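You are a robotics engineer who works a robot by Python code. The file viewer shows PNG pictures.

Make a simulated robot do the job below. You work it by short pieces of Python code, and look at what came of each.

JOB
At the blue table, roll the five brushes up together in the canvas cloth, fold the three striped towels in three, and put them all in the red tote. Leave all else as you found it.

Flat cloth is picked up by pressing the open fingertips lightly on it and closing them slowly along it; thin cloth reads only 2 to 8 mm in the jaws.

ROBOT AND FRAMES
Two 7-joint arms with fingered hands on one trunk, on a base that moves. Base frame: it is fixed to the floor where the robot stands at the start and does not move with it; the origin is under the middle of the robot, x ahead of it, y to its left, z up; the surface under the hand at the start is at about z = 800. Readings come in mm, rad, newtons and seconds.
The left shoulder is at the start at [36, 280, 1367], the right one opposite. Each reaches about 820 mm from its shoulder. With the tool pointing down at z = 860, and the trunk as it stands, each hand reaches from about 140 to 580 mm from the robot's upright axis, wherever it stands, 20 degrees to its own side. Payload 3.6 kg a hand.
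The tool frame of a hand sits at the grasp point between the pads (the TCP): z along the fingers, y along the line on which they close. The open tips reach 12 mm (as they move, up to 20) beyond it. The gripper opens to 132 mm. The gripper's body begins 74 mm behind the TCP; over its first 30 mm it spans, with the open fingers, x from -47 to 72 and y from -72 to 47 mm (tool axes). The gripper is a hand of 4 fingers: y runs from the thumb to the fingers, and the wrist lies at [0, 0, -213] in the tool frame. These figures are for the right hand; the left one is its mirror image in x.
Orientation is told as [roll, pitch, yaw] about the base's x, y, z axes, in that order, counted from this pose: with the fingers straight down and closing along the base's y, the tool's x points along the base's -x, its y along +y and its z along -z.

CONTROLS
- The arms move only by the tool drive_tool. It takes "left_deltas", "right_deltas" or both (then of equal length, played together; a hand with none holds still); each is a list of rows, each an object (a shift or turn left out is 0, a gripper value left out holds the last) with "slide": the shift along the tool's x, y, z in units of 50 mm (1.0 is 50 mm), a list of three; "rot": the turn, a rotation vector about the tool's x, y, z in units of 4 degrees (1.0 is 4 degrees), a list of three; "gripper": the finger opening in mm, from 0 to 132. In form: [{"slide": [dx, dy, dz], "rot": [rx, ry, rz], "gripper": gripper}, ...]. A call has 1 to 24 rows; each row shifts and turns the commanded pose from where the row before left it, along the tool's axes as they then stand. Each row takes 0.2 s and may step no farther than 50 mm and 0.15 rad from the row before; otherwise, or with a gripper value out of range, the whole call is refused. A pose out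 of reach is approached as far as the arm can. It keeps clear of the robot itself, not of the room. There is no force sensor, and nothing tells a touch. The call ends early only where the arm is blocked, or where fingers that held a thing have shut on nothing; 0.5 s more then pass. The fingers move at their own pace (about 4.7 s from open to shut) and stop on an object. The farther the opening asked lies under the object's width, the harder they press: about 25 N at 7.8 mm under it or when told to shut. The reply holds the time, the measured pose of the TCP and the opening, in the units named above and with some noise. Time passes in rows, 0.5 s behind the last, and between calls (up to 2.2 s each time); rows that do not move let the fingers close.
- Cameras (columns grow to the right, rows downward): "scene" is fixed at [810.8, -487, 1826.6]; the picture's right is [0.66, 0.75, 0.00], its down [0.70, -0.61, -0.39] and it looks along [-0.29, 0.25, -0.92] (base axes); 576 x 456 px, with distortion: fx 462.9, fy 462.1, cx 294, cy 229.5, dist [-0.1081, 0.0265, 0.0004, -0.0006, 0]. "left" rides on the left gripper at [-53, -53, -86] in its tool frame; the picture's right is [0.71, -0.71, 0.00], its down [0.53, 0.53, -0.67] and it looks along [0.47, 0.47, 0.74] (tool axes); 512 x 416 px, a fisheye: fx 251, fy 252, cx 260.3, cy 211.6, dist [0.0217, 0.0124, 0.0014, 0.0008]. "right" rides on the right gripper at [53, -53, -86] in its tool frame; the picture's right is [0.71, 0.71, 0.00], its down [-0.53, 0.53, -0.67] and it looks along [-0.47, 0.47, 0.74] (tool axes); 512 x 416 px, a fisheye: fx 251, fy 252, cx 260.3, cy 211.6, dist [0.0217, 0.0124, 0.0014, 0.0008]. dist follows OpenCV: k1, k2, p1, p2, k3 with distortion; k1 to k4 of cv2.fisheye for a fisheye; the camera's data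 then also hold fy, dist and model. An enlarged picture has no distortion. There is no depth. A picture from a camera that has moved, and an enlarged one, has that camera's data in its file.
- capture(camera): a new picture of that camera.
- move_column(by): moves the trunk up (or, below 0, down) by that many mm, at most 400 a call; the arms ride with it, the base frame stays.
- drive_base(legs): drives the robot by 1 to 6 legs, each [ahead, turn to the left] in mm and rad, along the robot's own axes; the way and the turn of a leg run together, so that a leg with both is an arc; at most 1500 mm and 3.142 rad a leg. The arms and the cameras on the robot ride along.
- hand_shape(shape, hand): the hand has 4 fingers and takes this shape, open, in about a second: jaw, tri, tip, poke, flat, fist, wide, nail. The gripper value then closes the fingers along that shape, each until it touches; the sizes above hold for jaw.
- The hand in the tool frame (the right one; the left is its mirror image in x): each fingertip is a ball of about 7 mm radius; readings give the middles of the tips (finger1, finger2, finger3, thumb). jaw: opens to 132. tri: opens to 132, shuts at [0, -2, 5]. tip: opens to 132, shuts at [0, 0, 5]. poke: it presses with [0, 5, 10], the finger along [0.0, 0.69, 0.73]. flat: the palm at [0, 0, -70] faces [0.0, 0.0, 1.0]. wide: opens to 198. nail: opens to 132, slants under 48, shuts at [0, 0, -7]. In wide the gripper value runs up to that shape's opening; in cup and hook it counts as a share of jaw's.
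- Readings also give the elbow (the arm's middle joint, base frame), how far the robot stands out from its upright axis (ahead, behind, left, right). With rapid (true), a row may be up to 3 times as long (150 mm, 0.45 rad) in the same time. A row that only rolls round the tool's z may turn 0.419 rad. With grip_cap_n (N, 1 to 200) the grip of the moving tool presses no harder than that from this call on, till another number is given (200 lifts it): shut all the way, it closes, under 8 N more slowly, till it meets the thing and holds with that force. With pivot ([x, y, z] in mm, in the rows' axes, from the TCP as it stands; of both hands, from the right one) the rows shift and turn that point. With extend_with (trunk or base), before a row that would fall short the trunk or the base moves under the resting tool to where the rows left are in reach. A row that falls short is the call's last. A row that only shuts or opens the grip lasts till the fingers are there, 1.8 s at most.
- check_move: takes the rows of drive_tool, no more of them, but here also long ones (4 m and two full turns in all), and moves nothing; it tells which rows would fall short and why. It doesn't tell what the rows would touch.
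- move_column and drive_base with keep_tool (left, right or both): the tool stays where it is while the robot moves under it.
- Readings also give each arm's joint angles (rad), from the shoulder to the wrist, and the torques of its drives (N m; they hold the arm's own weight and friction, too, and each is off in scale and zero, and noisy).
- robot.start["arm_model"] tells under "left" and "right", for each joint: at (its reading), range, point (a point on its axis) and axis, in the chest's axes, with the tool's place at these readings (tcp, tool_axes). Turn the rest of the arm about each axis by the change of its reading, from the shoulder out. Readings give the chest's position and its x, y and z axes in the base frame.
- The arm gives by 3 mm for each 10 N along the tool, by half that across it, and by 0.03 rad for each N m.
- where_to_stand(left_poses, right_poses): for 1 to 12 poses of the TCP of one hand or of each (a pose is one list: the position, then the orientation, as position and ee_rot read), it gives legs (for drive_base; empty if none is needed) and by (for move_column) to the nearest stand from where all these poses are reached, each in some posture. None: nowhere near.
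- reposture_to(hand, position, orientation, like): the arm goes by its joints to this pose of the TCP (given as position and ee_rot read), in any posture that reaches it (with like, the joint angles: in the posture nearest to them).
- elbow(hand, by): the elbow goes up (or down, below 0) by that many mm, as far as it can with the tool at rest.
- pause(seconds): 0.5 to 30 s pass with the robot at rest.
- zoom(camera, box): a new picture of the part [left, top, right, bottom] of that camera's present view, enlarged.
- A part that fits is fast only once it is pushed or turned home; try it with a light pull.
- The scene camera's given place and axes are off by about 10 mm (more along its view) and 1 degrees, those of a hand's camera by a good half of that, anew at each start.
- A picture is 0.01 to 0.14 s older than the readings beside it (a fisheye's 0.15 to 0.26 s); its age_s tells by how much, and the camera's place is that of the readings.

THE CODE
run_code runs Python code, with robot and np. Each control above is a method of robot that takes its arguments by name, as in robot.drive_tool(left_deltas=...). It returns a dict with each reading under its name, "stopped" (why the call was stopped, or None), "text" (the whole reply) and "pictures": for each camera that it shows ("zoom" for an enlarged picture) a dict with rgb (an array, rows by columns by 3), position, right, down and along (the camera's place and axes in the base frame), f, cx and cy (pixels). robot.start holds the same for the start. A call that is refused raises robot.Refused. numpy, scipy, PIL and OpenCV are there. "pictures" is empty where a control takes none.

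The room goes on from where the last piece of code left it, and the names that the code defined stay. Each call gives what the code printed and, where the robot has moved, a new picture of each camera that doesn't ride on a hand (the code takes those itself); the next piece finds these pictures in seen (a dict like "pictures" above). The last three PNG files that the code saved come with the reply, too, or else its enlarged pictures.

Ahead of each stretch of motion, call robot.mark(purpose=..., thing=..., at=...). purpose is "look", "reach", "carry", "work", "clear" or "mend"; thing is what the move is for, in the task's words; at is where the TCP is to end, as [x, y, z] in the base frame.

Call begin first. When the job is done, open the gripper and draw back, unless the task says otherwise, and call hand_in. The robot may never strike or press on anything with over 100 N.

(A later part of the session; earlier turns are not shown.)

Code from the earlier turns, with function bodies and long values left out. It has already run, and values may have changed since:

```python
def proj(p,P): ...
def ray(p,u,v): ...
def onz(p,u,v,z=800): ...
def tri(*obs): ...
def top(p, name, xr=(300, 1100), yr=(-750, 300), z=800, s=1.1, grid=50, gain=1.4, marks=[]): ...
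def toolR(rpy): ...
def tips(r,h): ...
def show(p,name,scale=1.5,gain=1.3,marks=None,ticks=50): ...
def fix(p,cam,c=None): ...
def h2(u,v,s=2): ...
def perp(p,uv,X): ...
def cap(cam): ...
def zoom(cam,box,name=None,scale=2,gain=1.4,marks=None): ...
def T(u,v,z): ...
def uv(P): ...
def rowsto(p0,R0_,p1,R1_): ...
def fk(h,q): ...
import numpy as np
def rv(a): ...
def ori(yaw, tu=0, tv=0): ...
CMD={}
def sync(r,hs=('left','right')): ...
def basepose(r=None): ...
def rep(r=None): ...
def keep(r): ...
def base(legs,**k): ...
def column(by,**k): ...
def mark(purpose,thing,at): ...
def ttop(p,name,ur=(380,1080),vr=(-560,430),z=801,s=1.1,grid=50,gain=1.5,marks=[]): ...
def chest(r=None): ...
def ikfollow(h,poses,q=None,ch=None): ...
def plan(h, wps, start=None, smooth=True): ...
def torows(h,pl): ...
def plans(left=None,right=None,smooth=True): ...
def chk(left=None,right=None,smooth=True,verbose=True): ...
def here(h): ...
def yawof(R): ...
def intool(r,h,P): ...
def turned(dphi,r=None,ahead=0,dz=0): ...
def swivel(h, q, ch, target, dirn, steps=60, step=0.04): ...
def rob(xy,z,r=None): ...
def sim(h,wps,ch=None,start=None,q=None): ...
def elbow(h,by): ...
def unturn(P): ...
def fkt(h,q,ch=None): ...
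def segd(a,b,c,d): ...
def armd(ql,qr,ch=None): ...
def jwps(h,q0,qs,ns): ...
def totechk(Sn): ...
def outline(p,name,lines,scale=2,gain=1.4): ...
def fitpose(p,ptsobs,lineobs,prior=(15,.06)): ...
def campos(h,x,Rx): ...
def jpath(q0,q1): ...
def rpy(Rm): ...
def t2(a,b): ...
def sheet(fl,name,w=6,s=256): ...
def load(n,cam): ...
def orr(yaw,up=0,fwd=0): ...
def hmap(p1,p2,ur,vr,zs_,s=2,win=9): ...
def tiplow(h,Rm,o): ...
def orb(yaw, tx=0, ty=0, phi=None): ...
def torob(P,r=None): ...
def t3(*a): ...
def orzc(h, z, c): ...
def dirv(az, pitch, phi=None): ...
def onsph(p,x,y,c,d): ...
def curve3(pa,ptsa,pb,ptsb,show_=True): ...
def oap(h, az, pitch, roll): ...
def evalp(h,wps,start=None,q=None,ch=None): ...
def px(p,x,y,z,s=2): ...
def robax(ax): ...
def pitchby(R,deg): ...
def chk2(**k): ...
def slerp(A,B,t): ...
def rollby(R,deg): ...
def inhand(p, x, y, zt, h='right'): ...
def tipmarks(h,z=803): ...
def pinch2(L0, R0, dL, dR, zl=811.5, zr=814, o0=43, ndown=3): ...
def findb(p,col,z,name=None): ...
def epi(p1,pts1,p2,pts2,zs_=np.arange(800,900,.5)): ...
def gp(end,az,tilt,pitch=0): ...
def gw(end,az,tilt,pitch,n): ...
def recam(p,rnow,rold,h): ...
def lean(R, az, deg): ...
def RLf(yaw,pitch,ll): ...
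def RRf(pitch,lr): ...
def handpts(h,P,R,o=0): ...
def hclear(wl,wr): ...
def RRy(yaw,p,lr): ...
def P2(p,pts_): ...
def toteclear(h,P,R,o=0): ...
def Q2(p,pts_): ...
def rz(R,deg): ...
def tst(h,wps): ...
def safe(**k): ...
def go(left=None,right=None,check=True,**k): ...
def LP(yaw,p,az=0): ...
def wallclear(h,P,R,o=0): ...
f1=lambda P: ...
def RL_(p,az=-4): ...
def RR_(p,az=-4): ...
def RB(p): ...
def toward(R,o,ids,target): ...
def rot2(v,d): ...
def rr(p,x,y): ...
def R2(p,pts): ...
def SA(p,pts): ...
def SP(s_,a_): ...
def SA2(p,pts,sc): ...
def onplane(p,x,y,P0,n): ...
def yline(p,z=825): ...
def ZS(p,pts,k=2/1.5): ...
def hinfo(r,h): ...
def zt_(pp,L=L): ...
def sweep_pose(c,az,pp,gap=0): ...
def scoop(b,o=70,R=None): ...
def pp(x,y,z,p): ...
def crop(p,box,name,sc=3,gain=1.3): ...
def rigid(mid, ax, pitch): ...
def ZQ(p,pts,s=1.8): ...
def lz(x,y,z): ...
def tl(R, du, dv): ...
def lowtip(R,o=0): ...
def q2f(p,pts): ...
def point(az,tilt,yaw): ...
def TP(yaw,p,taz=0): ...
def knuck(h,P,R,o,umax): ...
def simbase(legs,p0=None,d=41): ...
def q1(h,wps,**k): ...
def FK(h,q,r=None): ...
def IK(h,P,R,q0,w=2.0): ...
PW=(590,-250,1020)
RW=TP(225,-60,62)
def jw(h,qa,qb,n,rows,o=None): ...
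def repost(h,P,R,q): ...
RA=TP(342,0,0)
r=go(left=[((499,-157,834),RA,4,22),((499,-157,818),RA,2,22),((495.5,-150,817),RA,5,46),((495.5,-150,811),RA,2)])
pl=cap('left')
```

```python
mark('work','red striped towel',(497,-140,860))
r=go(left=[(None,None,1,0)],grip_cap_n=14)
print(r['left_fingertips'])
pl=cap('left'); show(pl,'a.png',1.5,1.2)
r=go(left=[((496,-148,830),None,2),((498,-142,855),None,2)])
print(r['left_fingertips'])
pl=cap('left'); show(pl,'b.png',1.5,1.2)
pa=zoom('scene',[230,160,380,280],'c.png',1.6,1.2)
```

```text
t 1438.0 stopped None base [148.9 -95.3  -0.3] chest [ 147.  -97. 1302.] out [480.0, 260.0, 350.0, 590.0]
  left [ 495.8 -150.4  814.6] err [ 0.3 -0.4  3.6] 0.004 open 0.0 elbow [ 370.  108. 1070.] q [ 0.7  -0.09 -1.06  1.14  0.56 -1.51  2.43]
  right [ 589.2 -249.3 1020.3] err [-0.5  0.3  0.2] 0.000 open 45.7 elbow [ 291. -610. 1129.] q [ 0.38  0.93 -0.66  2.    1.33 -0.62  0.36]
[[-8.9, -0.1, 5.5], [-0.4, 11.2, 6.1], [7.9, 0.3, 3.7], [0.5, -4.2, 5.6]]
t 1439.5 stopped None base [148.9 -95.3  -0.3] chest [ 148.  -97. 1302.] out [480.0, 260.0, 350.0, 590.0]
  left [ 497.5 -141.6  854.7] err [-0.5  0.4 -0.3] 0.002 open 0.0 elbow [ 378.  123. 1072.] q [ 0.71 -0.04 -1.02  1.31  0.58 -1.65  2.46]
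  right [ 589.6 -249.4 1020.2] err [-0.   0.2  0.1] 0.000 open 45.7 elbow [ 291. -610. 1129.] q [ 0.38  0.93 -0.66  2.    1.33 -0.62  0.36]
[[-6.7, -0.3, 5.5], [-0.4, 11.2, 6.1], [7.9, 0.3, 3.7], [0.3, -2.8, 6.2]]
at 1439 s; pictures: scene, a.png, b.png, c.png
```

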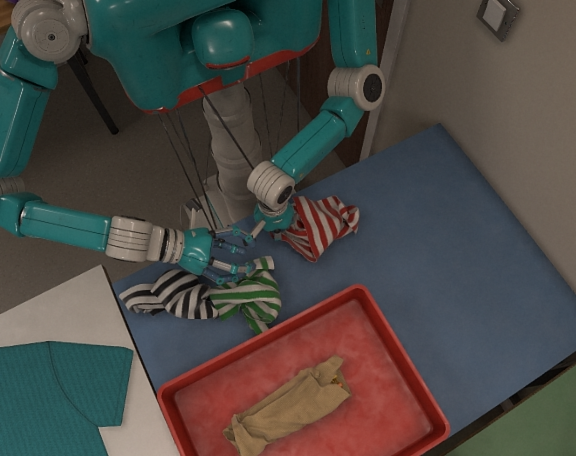

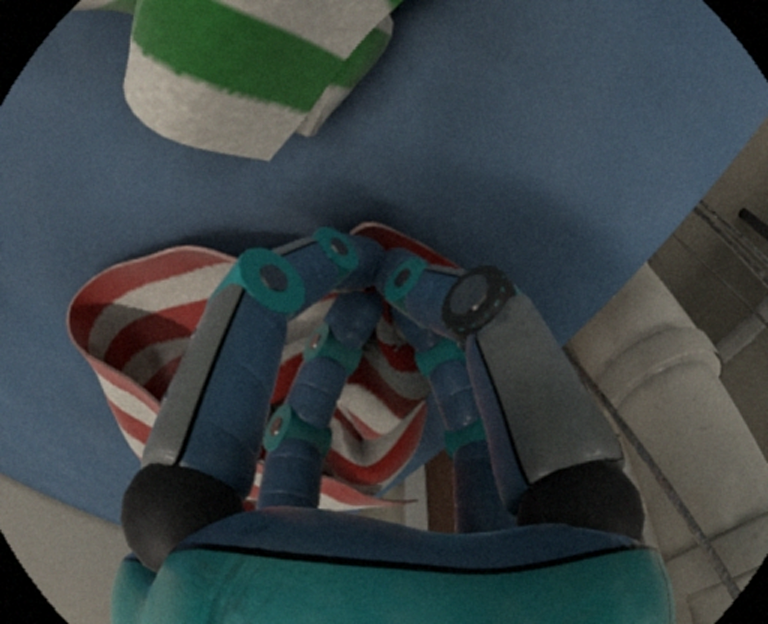

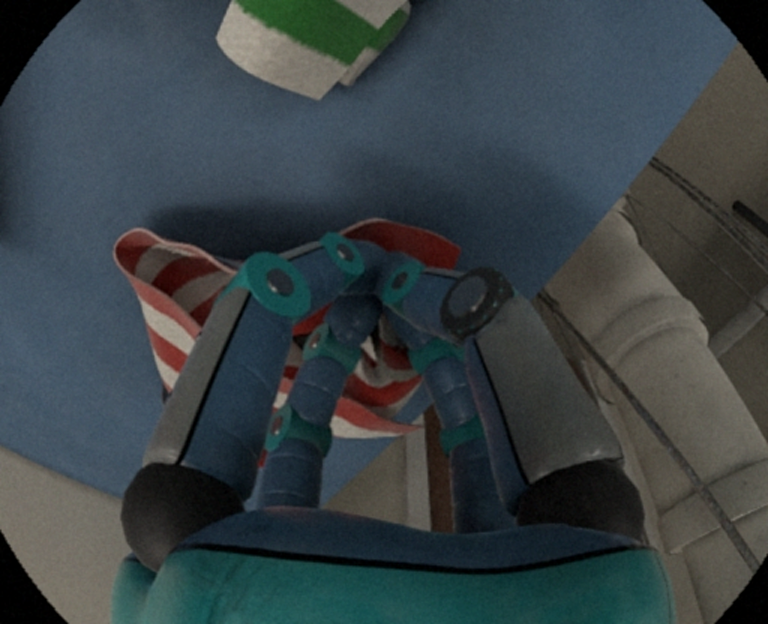

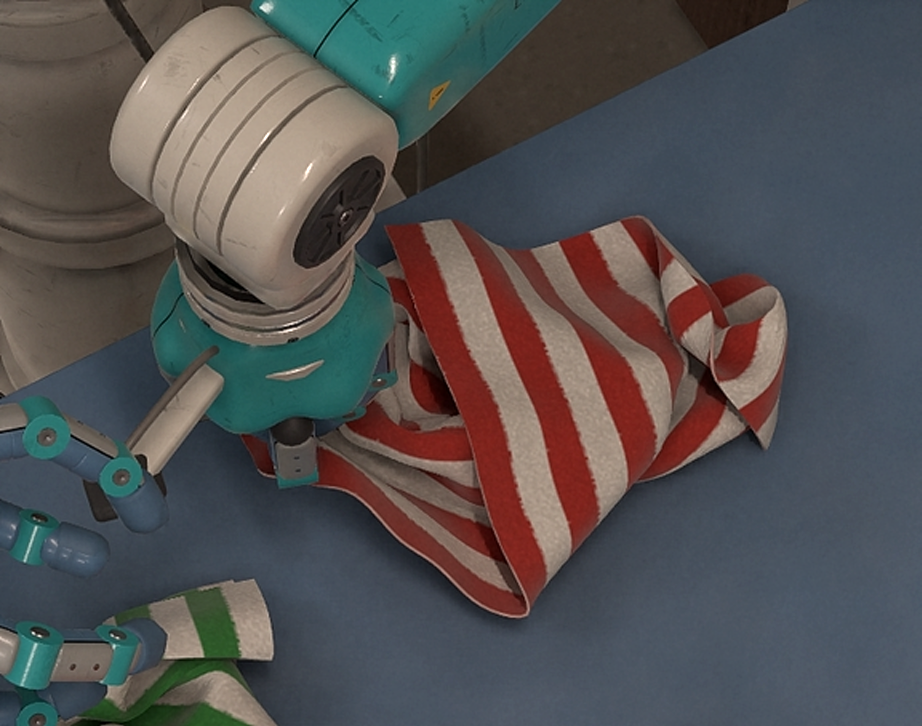

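```python
wl=[((510,-105,930),TP(322,-10,0),4),((545,-55,1070),TP(250,-28,0),10),((585,-20,1215),TP(150,-48,0),14)]
o=evalp('left',wl); print(np.round(o[0][-1],2),np.round(o[0][:,5].min(),2),o[1][:,1].max(),o[2])
hc=hclear([(w[0],w[1]) for w in wl],[(PW,RW)]*3); print(hc)
if min(hc)>30 and o[1][:,1].max()<305:
    mark('work','red striped towel',(585,-20,1215))
    r=go(left=wl)
    pl=cap('left'); show(pl,'a.png',1.5,1.2)
    pr=cap('right'); show(pr,'b.png',2,1.2)
    pa=zoom('scene',[230,130,430,330],'c.png',2,1.2)
```

```text
[ 1.74  0.73 -1.39  2.25  0.97 -1.65 -0.19] -1.87 259.9976613852369 0.028867367583579127
[57, 119, 205]
t 1446.1 stopped None base [148.9 -95.3  -0.3] chest [ 148.  -96. 1301.] out [480.0, 260.0, 420.0, 590.0]
  left [ 585.3  -19.9 1215.7] err [0.3 0.1 0.7] 0.006 open 0.0 elbow [ 473.  257. 1432.] q [ 1.83  0.74 -1.48  2.26  1.   -1.58 -0.14]
  right [ 589.8 -249.3 1020.2] err [0.1 0.3 0.1] 0.000 open 45.7 elbow [ 290. -610. 1129.] q [ 0.39  0.93 -0.66  2.    1.33 -0.62  0.36]
at 1447 s; pictures: scene, a.png, b.png, c.png
```

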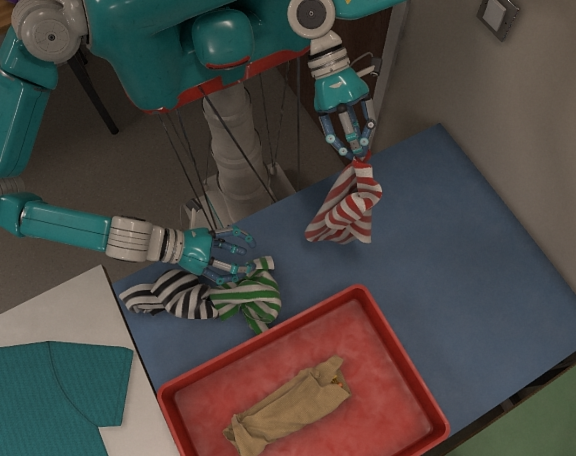

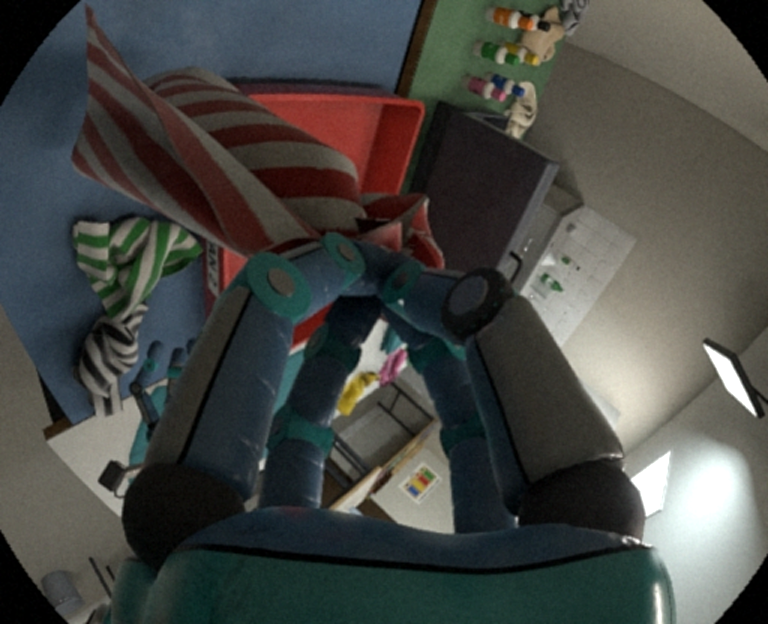

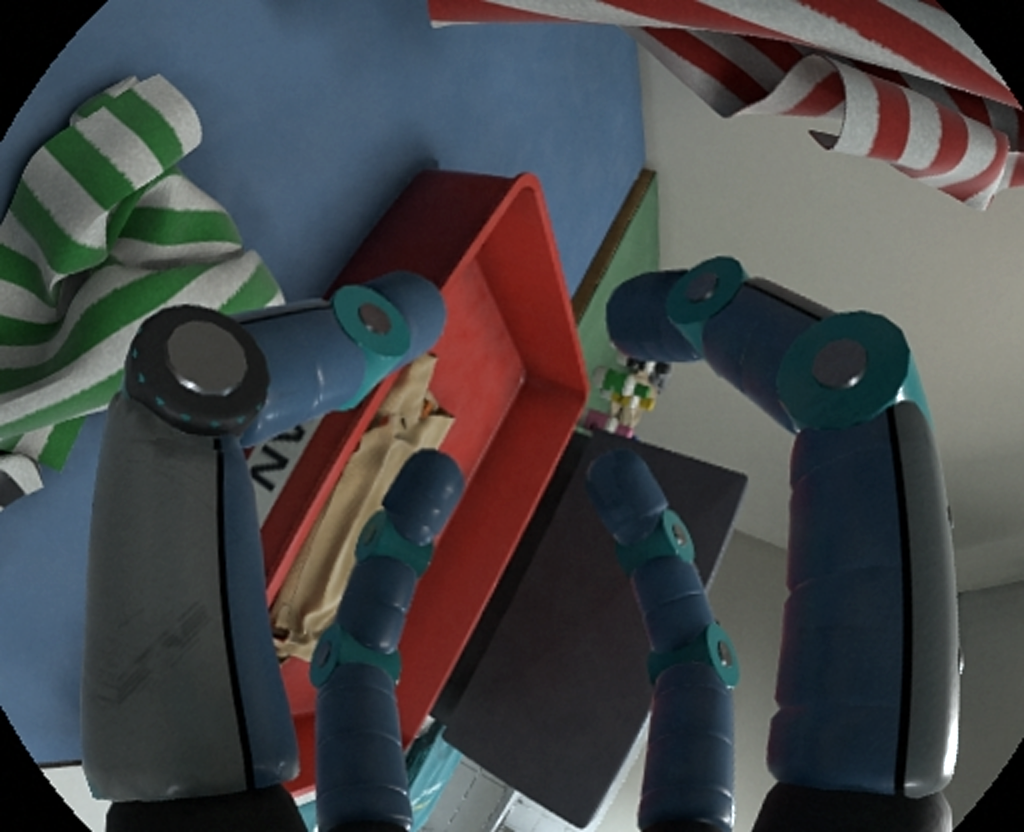

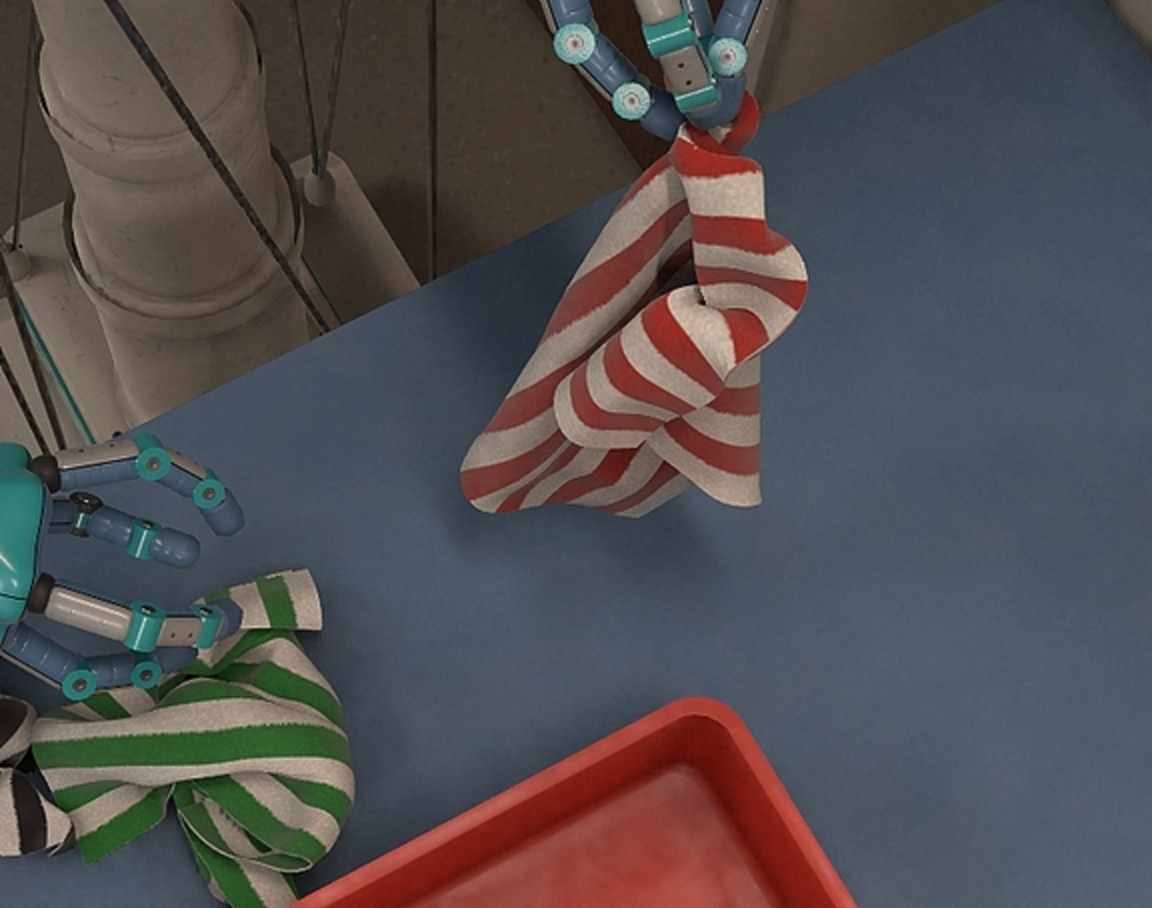

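```python
pa=zoom('scene',[295,150,400,255],'a.png',2,1.3)
zr=zoom('right',[290,0,512,130],'b.png',2,1.4)
zl=zoom('left',[30,0,320,220],'c.png',2,1.5)
```

```text
at 1451 s; pictures: a.png, b.png, c.png
```

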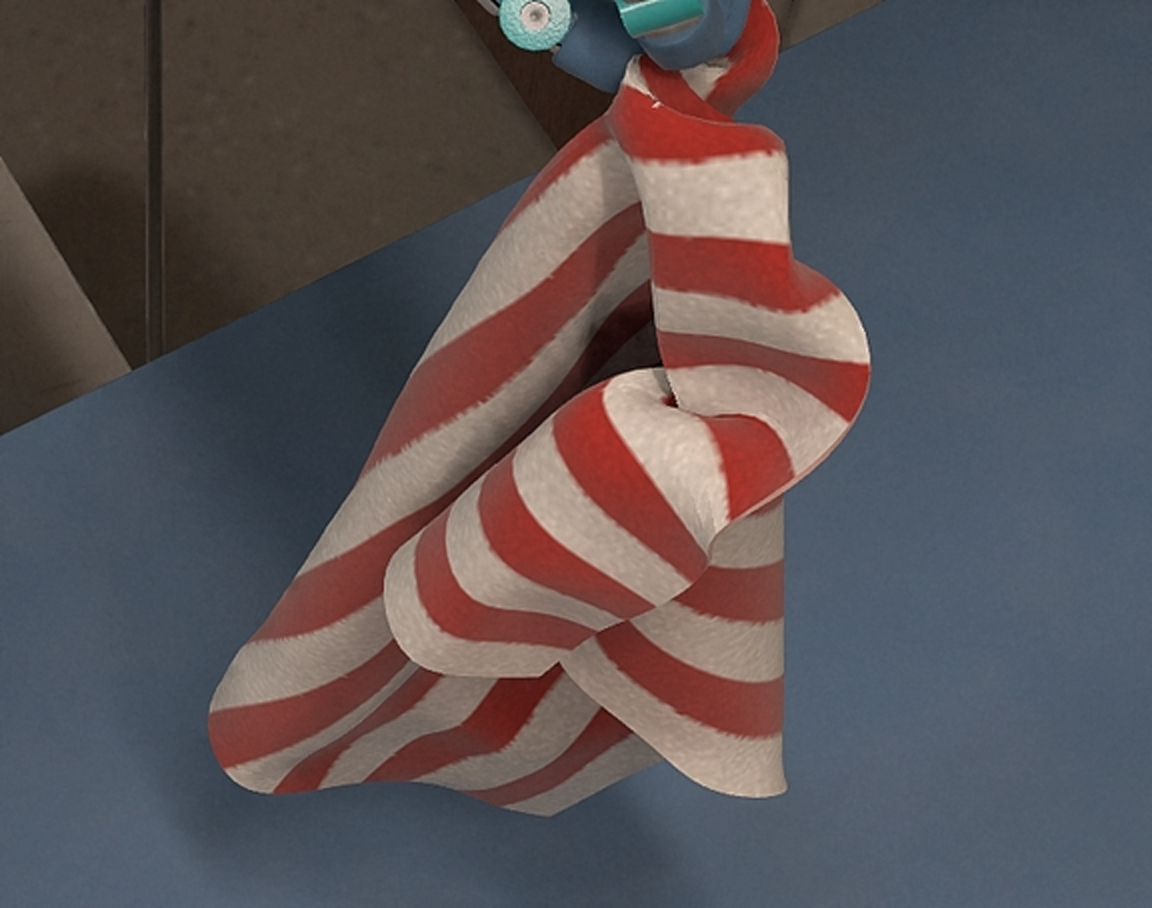

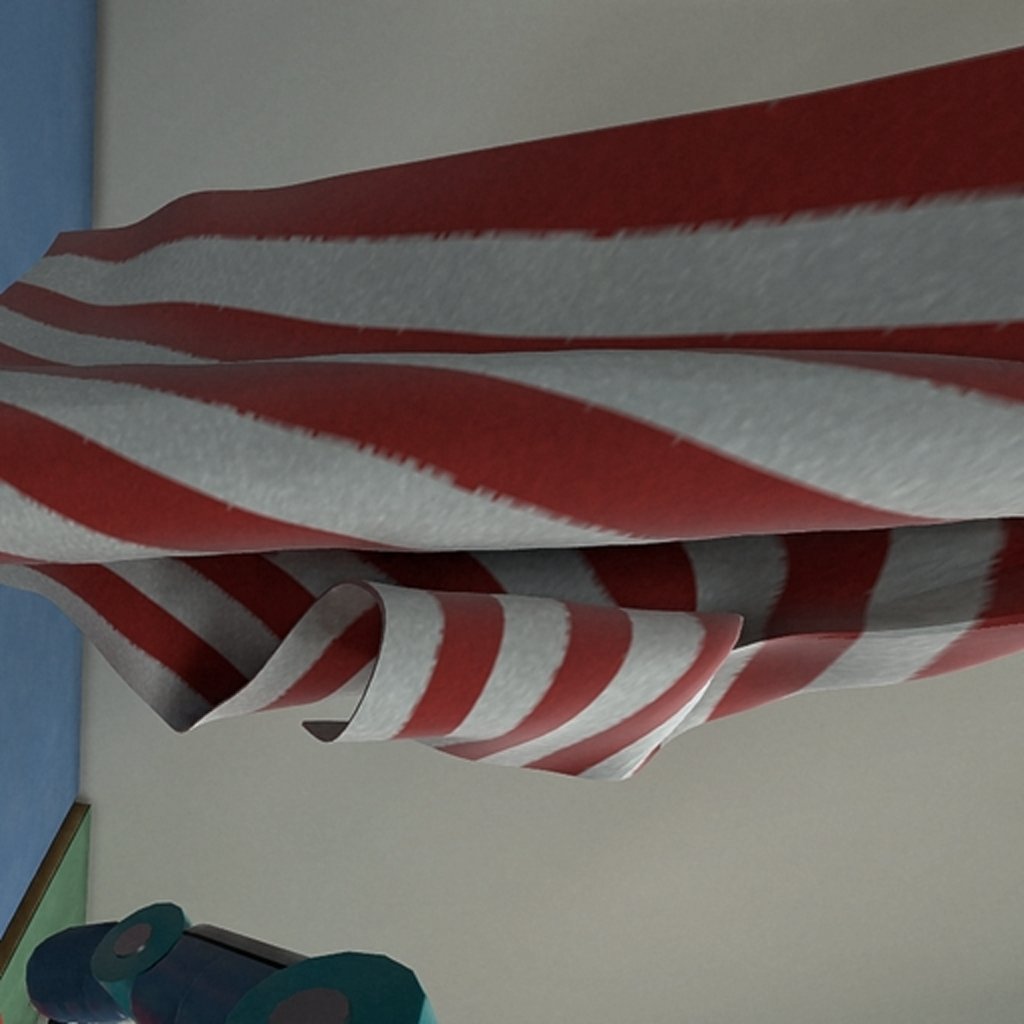

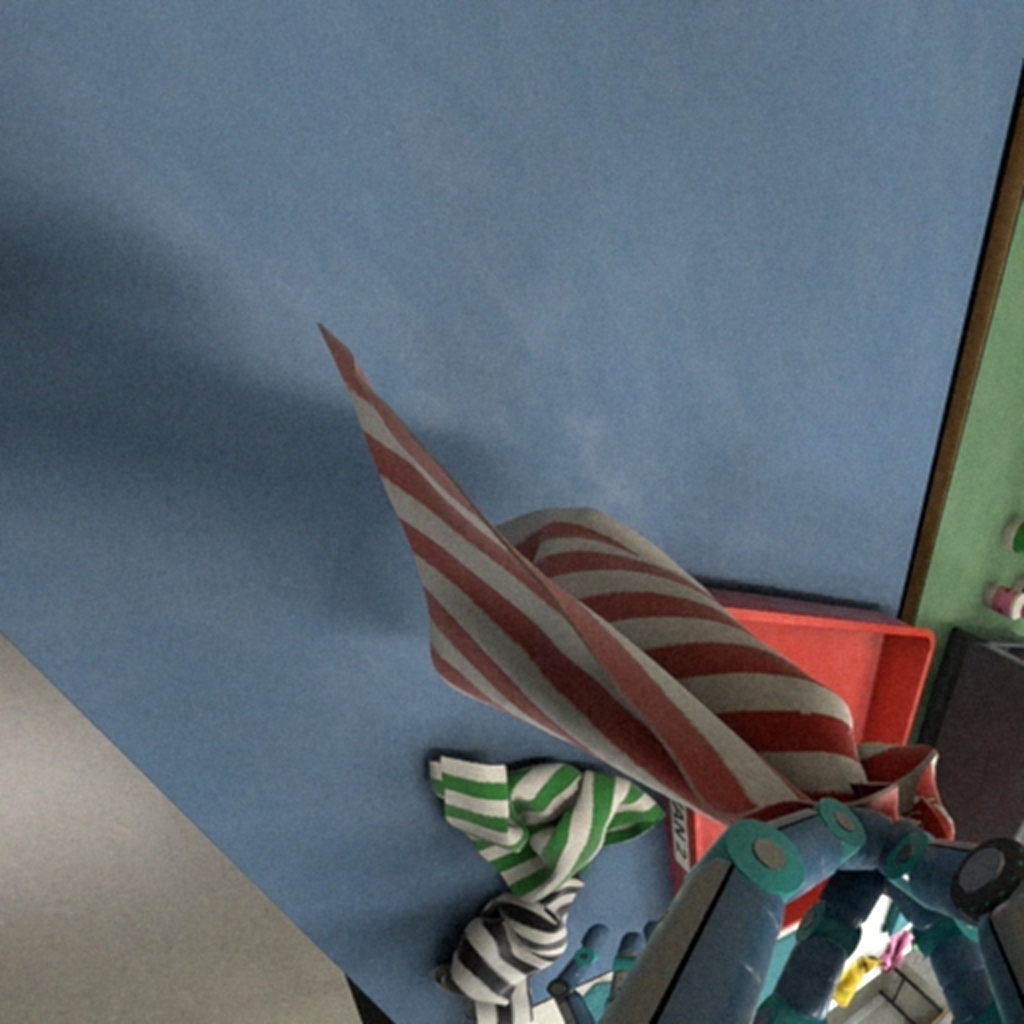

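```python
for n,a,b in [('D',(541,677),(303,724)),('white edge, cone right',(385,600),(383,600)),('white low fold',(787,790),(185,730)),('kink out',(712,555),(625,780)),('kink in',(625,372),(742,618))]:
    print(n); t3((pa,)+a,(zr,)+b)
print('B'); t3((zl,318,322),(zr,60,232))
def rayz(p,x,y,zs):
    return [Q2(p,[(x,y,z)])[0] for z in zs]
print(rayz(pa,541,677,[1000,1020,1040,1060]))
```

```text
D
uv [ 639.  -66. 1057.] rob [ 490.   32. 1057.] [1.4, 1.4]
white edge, cone right
uv [ 603.  -84. 1061.] rob [ 454.   14. 1061.] [5.0, 5.0]
white low fold
uv [ 676.  -19. 1012.] rob [ 527.   79. 1012.] [2.3, 2.3]
kink out
uv [ 661.  -51. 1151.] rob [ 512.   46. 1151.] [1.0, 1.0]
kink in
uv [ 620.  -44. 1145.] rob [ 470.   53. 1145.] [1.5, 1.5]
B
uv [557.  44. 925.] rob [407. 142. 925.] [1.4, 1.4]
[(620, -48), (626, -54), (633, -60), (639, -66)]
at 1451 s; pictures: none, as the robot has not moved
```

```python
wl=[((600,-20,1205),TP(50,-36,0),15)]
o=evalp('left',wl); print(np.round(o[0][-1],2),np.round(o[0][:,5].min(),2),o[1][:,1].max(),o[2]); tst('left',wl)
if o[1][:,1].max()<305:
    r=go(left=wl)
    pa=zoom('scene',[280,130,420,270],'a.png',2,1.3)
    zr=zoom('right',[260,0,512,150],'b.png',2,1.4)
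    pr=cap('right'); show(pr,'c.png',2,1.2)
```

```text
[ 2.03  0.77 -1.69  2.09  1.3  -1.24 -2.  ] -1.54 264.4102192254215 0.00633888650328308
left q [ 2.03  0.77 -1.69  2.09  1.3  -1.24 -2.  ] elbow vmax 264 zmin 1435 rob [ 300.  344. 1484.] err 0.0 ['every row is in reach']
t 1456.9 stopped None base [148.9 -95.3  -0.3] chest [ 148.  -97. 1302.] out [480.0, 260.0, 410.0, 590.0]
  left [ 600.8  -19.9 1204.8] err [ 0.8  0.1 -0.2] 0.003 open 0.0 elbow [ 450.  248. 1485.] q [ 2.03  0.77 -1.69  2.09  1.3  -1.25 -2.01]
  right [ 589.7 -249.2 1020.2] err [0.  0.4 0.1] 0.000 open 45.7 elbow [ 291. -610. 1130.] q [ 0.38  0.93 -0.66  2.    1.33 -0.62  0.36]
at 1458 s; pictures: scene, a.png, b.png, c.png
```

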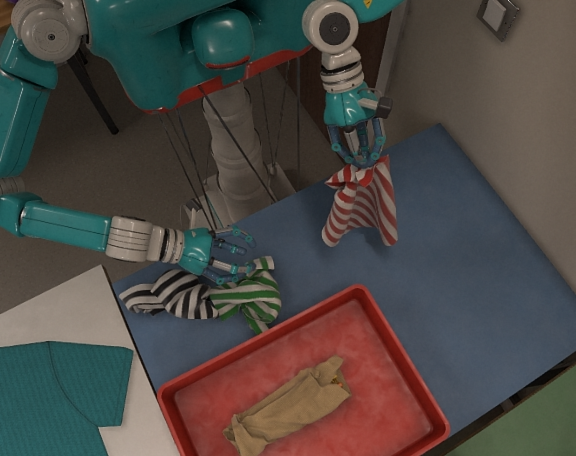

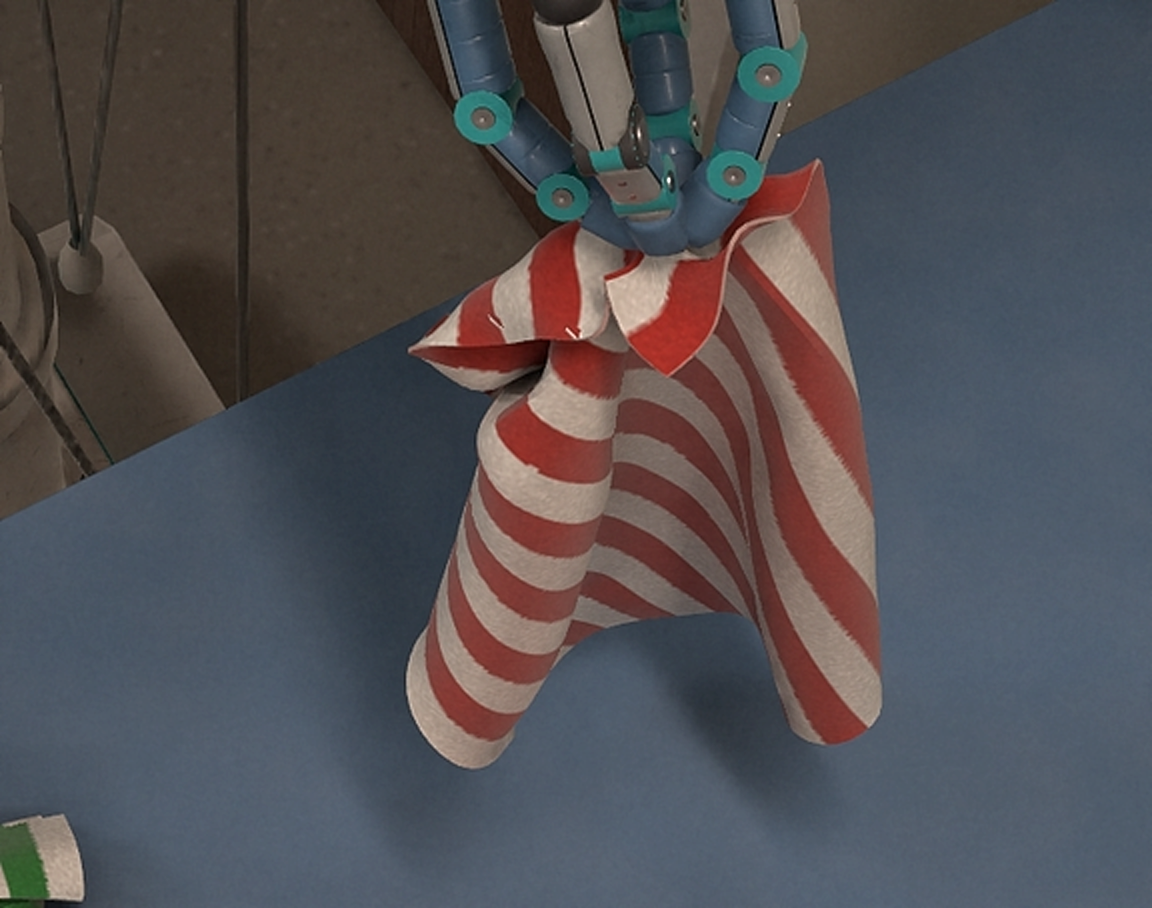

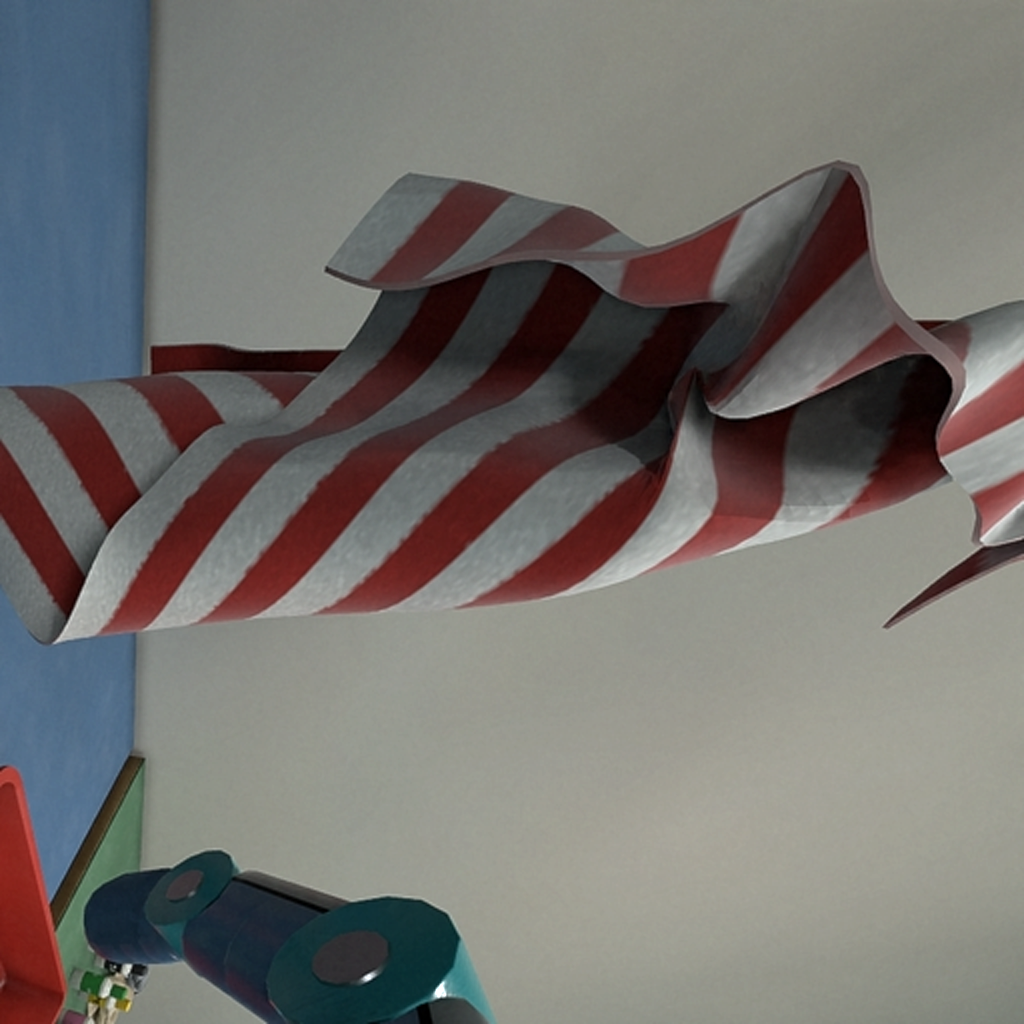

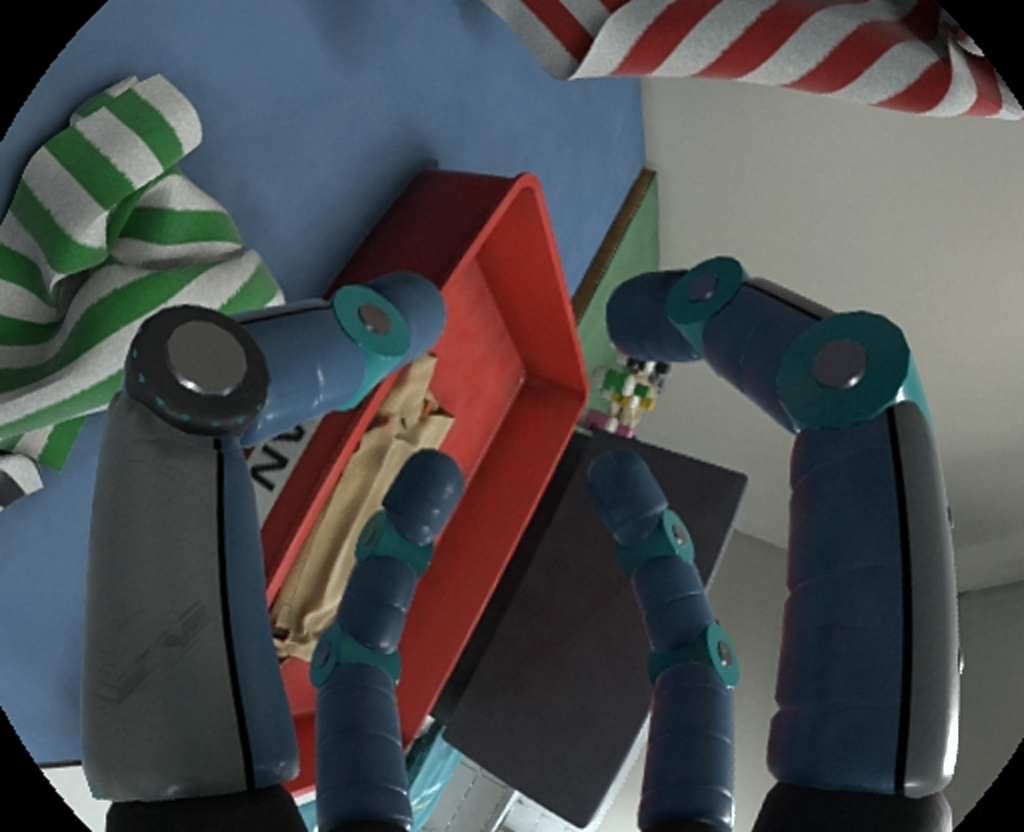

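```python
for n,a,b in [('kink',(408,350),(843,162)),('pleat',(470,768),(50,643)),('A',(668,376),(885,628))]:
    print(n); t3((pa,)+a,(zr,)+b)
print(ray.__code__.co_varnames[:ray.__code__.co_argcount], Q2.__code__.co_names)
def rayuv(p,x,y):
    o=np.array(uv(np.array(p['position']))); 
    d=ray(p,x/2,y/2)
    return o,d
o_,d_=rayuv(zr,327,269); print(o_,d_)
pl=cap('left'); show(pl,'a.png',2,1.3)
zr0=zr
```

```text
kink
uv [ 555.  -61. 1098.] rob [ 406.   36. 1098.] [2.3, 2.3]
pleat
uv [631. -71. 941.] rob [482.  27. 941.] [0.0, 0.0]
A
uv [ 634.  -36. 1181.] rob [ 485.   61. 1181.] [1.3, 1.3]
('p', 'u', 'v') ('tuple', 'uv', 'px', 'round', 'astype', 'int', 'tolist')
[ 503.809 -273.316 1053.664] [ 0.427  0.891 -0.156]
at 1461 s; pictures: a.png
```

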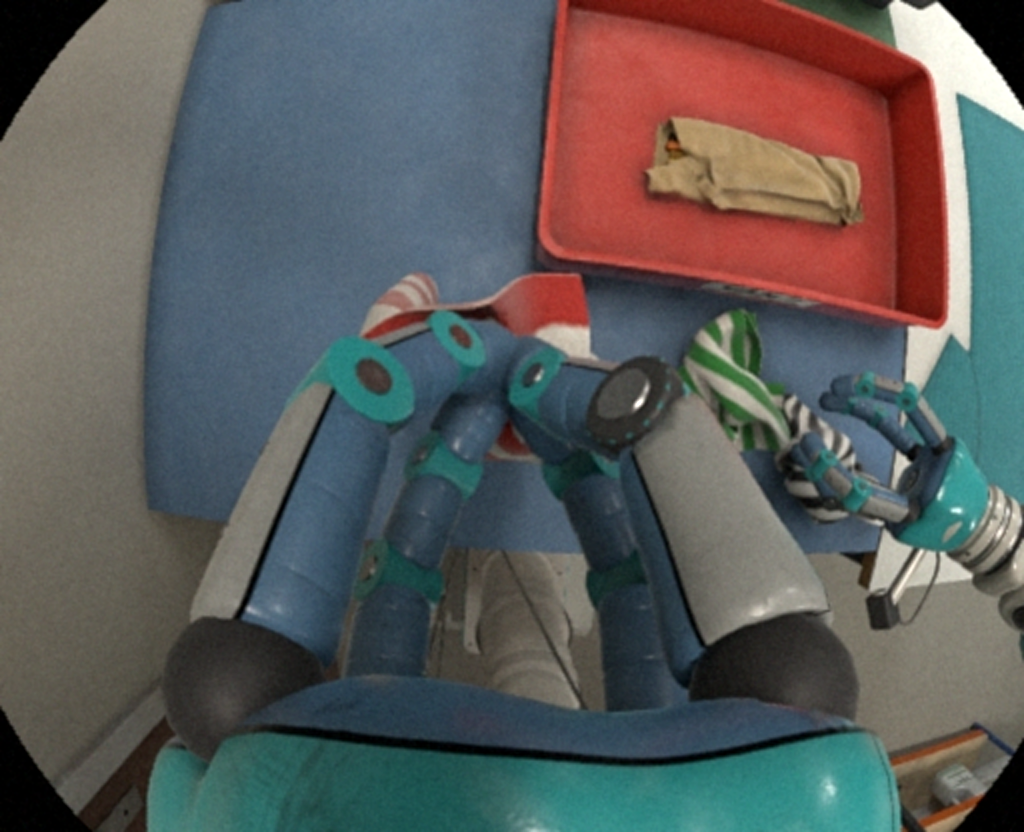

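```python
RG=TP(225,-76,98)
wr=[((572,-115,1030),RG,7,50)]
tst('right',wr)
print(hclear([(tuple(uv(CMD['left'][0])),CMD['left'][1])],[(wr[0][0],RG)]))
mark('reach','red striped towel, second corner',(560,-20,1020))
r=go(right=wr)
pr=cap('right'); show(pr,'c.png',2,1.2)
pa=zoom('scene',[280,130,420,270],'a.png',2,1.3)
```

```text
right q [ 0.6   0.5  -0.7   1.47  2.01 -1.04 -0.57] elbow vmax -492 zmin 1087 rob [ 221. -396. 1087.] err 0.0 ['every row is in reach']
[135]
t 1464.6 stopped None base [148.9 -95.3  -0.3] chest [ 148.  -97. 1302.] out [500.0, 260.0, 410.0, 470.0]
  left [ 600.4  -20.5 1204.5] err [ 0.4 -0.5 -0.5] 0.004 open 0.0 elbow [ 450.  249. 1484.] q [ 2.03  0.77 -1.69  2.09  1.3  -1.24 -2.01]
  right [ 572.2 -115.4 1030.1] err [ 0.2 -0.4  0.1] 0.005 open 49.3 elbow [ 367. -491. 1085.] q [ 0.59  0.49 -0.68  1.48  2.   -1.05 -0.56]
at 1465 s; pictures: scene, c.png, a.png
```

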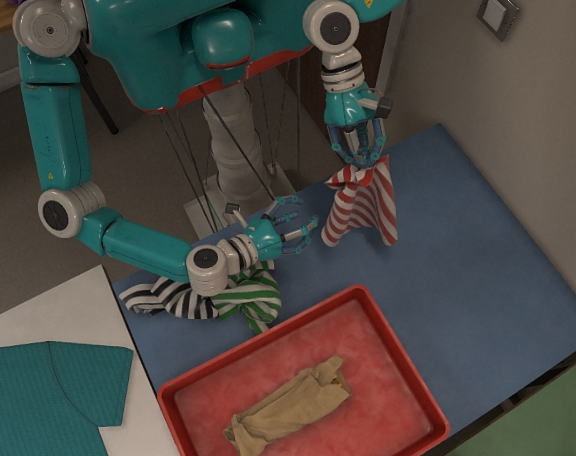

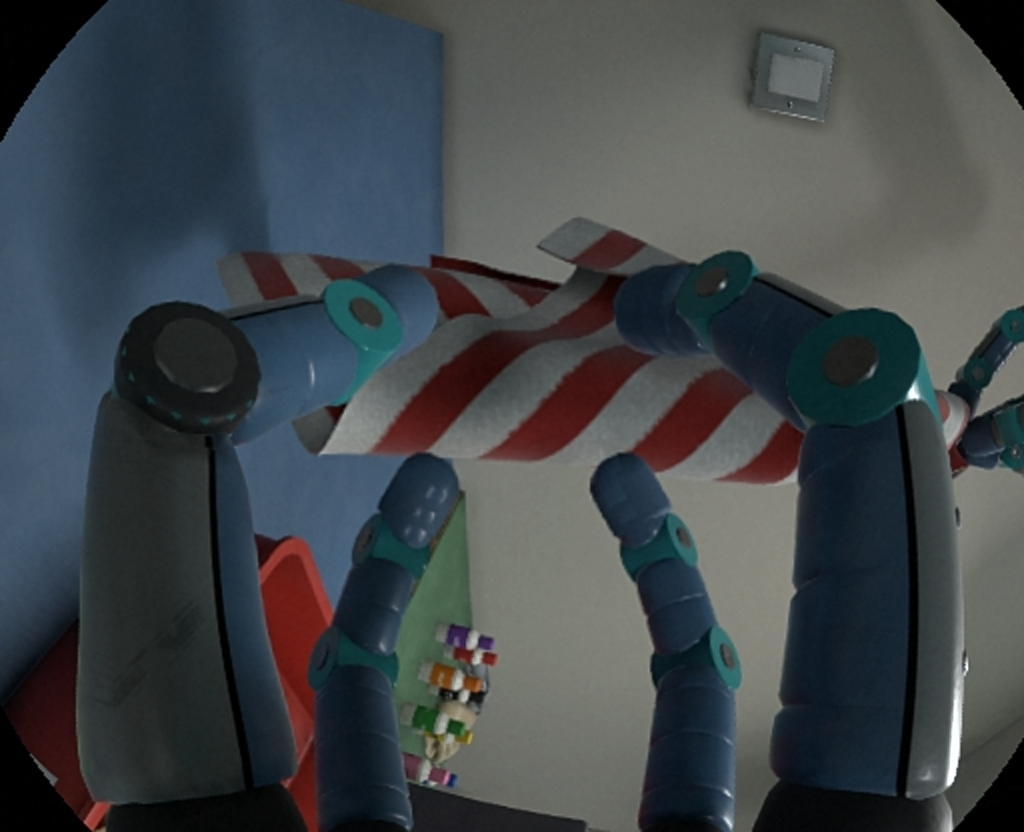

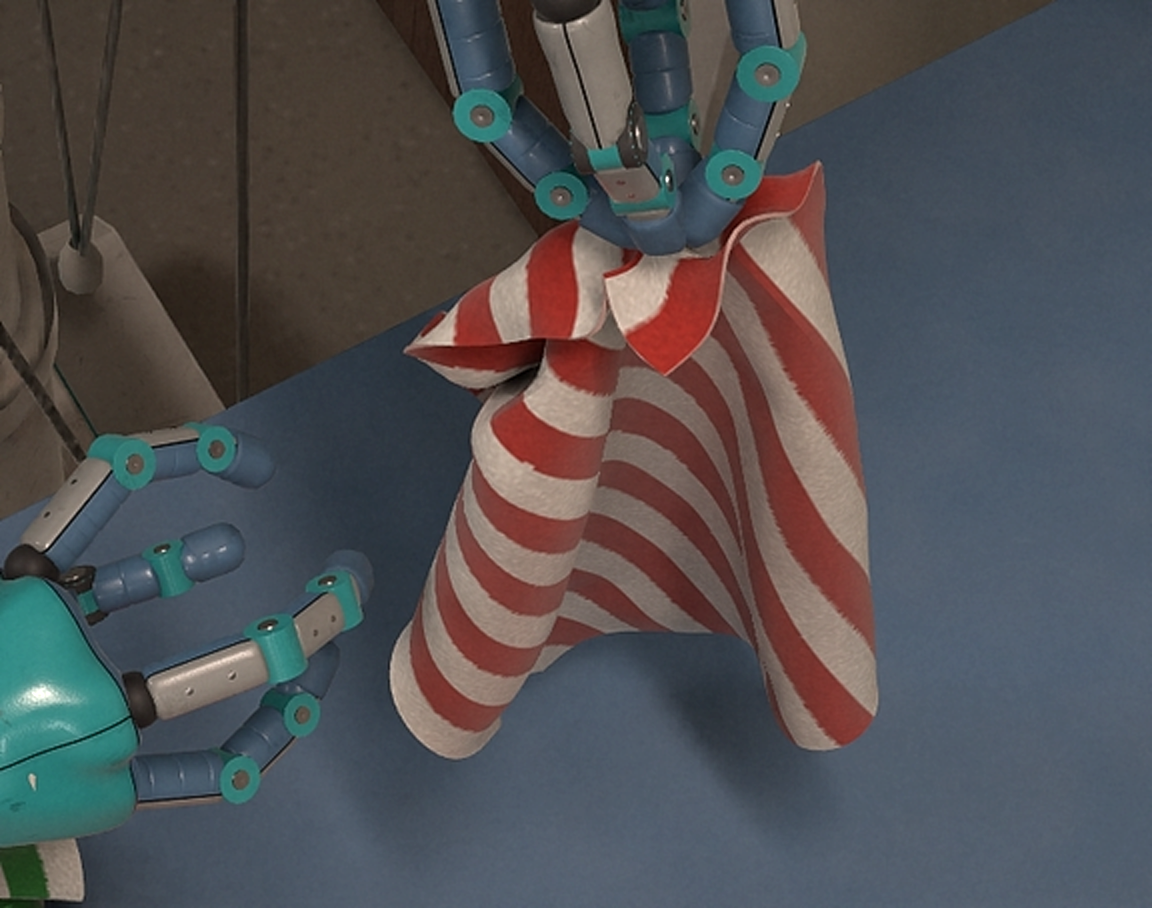

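```python
t3((zr0,327,269),(pr,538,246))
t3((zr0,410,175),(pr,580,217))
t3((zr0,372,282),(pr,571,262))
zr=zoom('right',[230,80,350,180],'b.png',2,1.4)
```

```text
uv [ 566.   -8. 1010.] rob [ 416.   89. 1010.] [0.4, 0.4]
uv [ 506. -260. 1053.] rob [ 357. -163. 1053.] [0.7, 0.7]
uv [ 566.  -24. 1025.] rob [ 416.   74. 1025.] [0.2, 0.2]
at 1465 s; pictures: b.png
```

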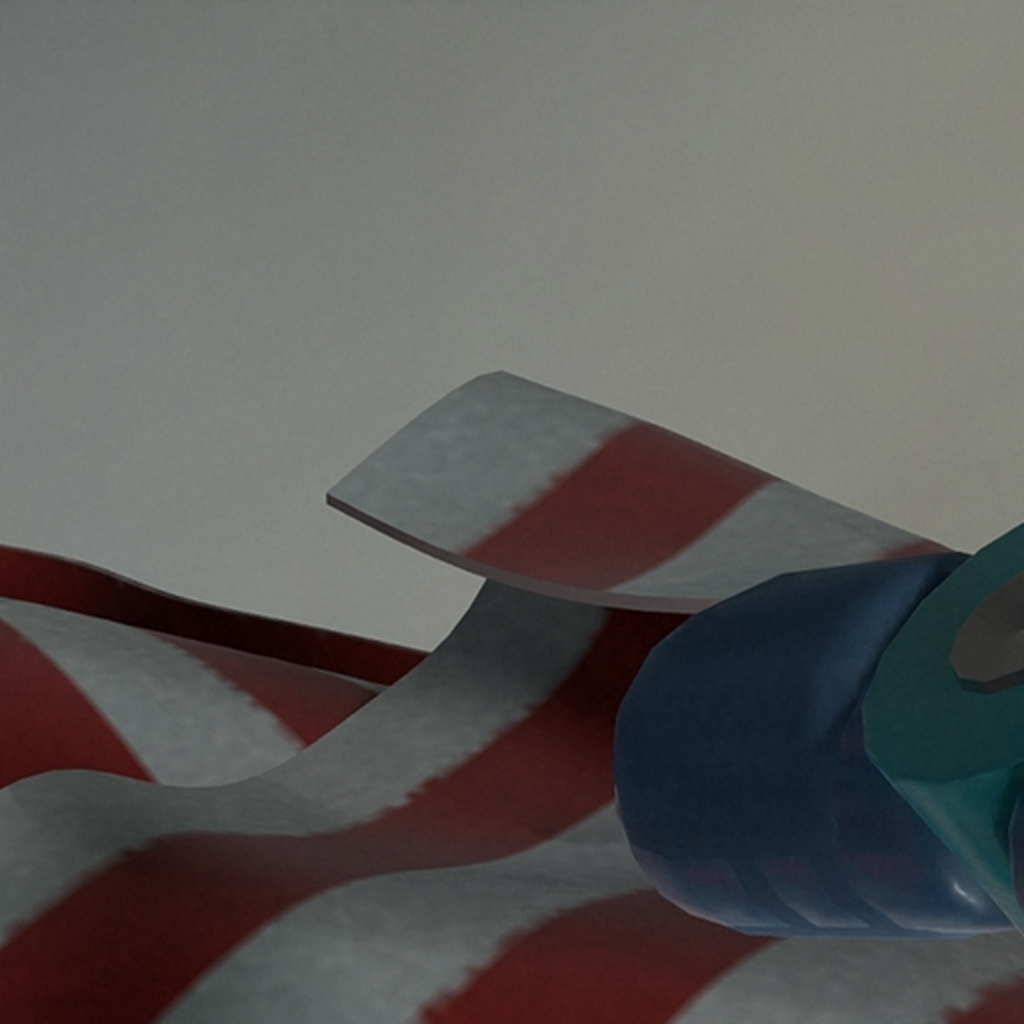

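```python
def tdir(d): return np.array(uv(np.array(T(0,0,0))+d))-np.array(uv(np.array(T(0,0,0))))
def rr_(p,x,y): return np.array(uv(np.array(p['position']))),tdir(ray(p,x/2,y/2))
ds=[rr_(zr,*xy) for xy in [(328,499),(466,562),(607,595),(500,371),(640,420),(780,481)]]
o_=ds[0][0]; print(o_)
for i,j in [(0,1),(1,2),(3,4),(4,5)]:
    a=np.arccos(ds[i][1]@ds[j][1]); print(i,j,round(15/a))
for dist in (180,190,200,210): print(dist,np.round(o_+ds[0][1]*dist))
```

```text
[ 518.137 -191.633 1045.105]
0 1 199
1 2 209
3 4 210
4 5 205
180 [ 562.  -20. 1013.]
190 [ 565.  -11. 1011.]
200 [ 567.   -1. 1009.]
210 [ 570.    9. 1008.]
at 1465 s; pictures: none, as the robot has not moved
```

```python
RG=TP(225,-82,88)
zr1=zr
r=go(right=[((563,-50,1030),RG,4,38)])
pr=cap('right'); show(pr,'c.png',2,1.4)
pa=zoom('scene',[280,130,420,270],'a.png',2,1.3)
```

```text
t 1466.7 stopped None base [148.9 -95.3  -0.3] chest [ 148.  -97. 1302.] out [480.0, 260.0, 410.0, 440.0]
  left [ 600.6  -20.  1205.3] err [0.6 0.  0.3] 0.004 open 0.0 elbow [ 450.  249. 1484.] q [ 2.03  0.77 -1.69  2.09  1.3  -1.24 -2.01]
  right [ 563.   -50.7 1029.8] err [ 0.  -0.7 -0.2] 0.005 open 37.8 elbow [ 346. -461. 1057.] q [ 0.52  0.38 -0.74  1.57  1.88 -0.75 -0.48]
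at 1467 s; pictures: scene, c.png, a.png
```

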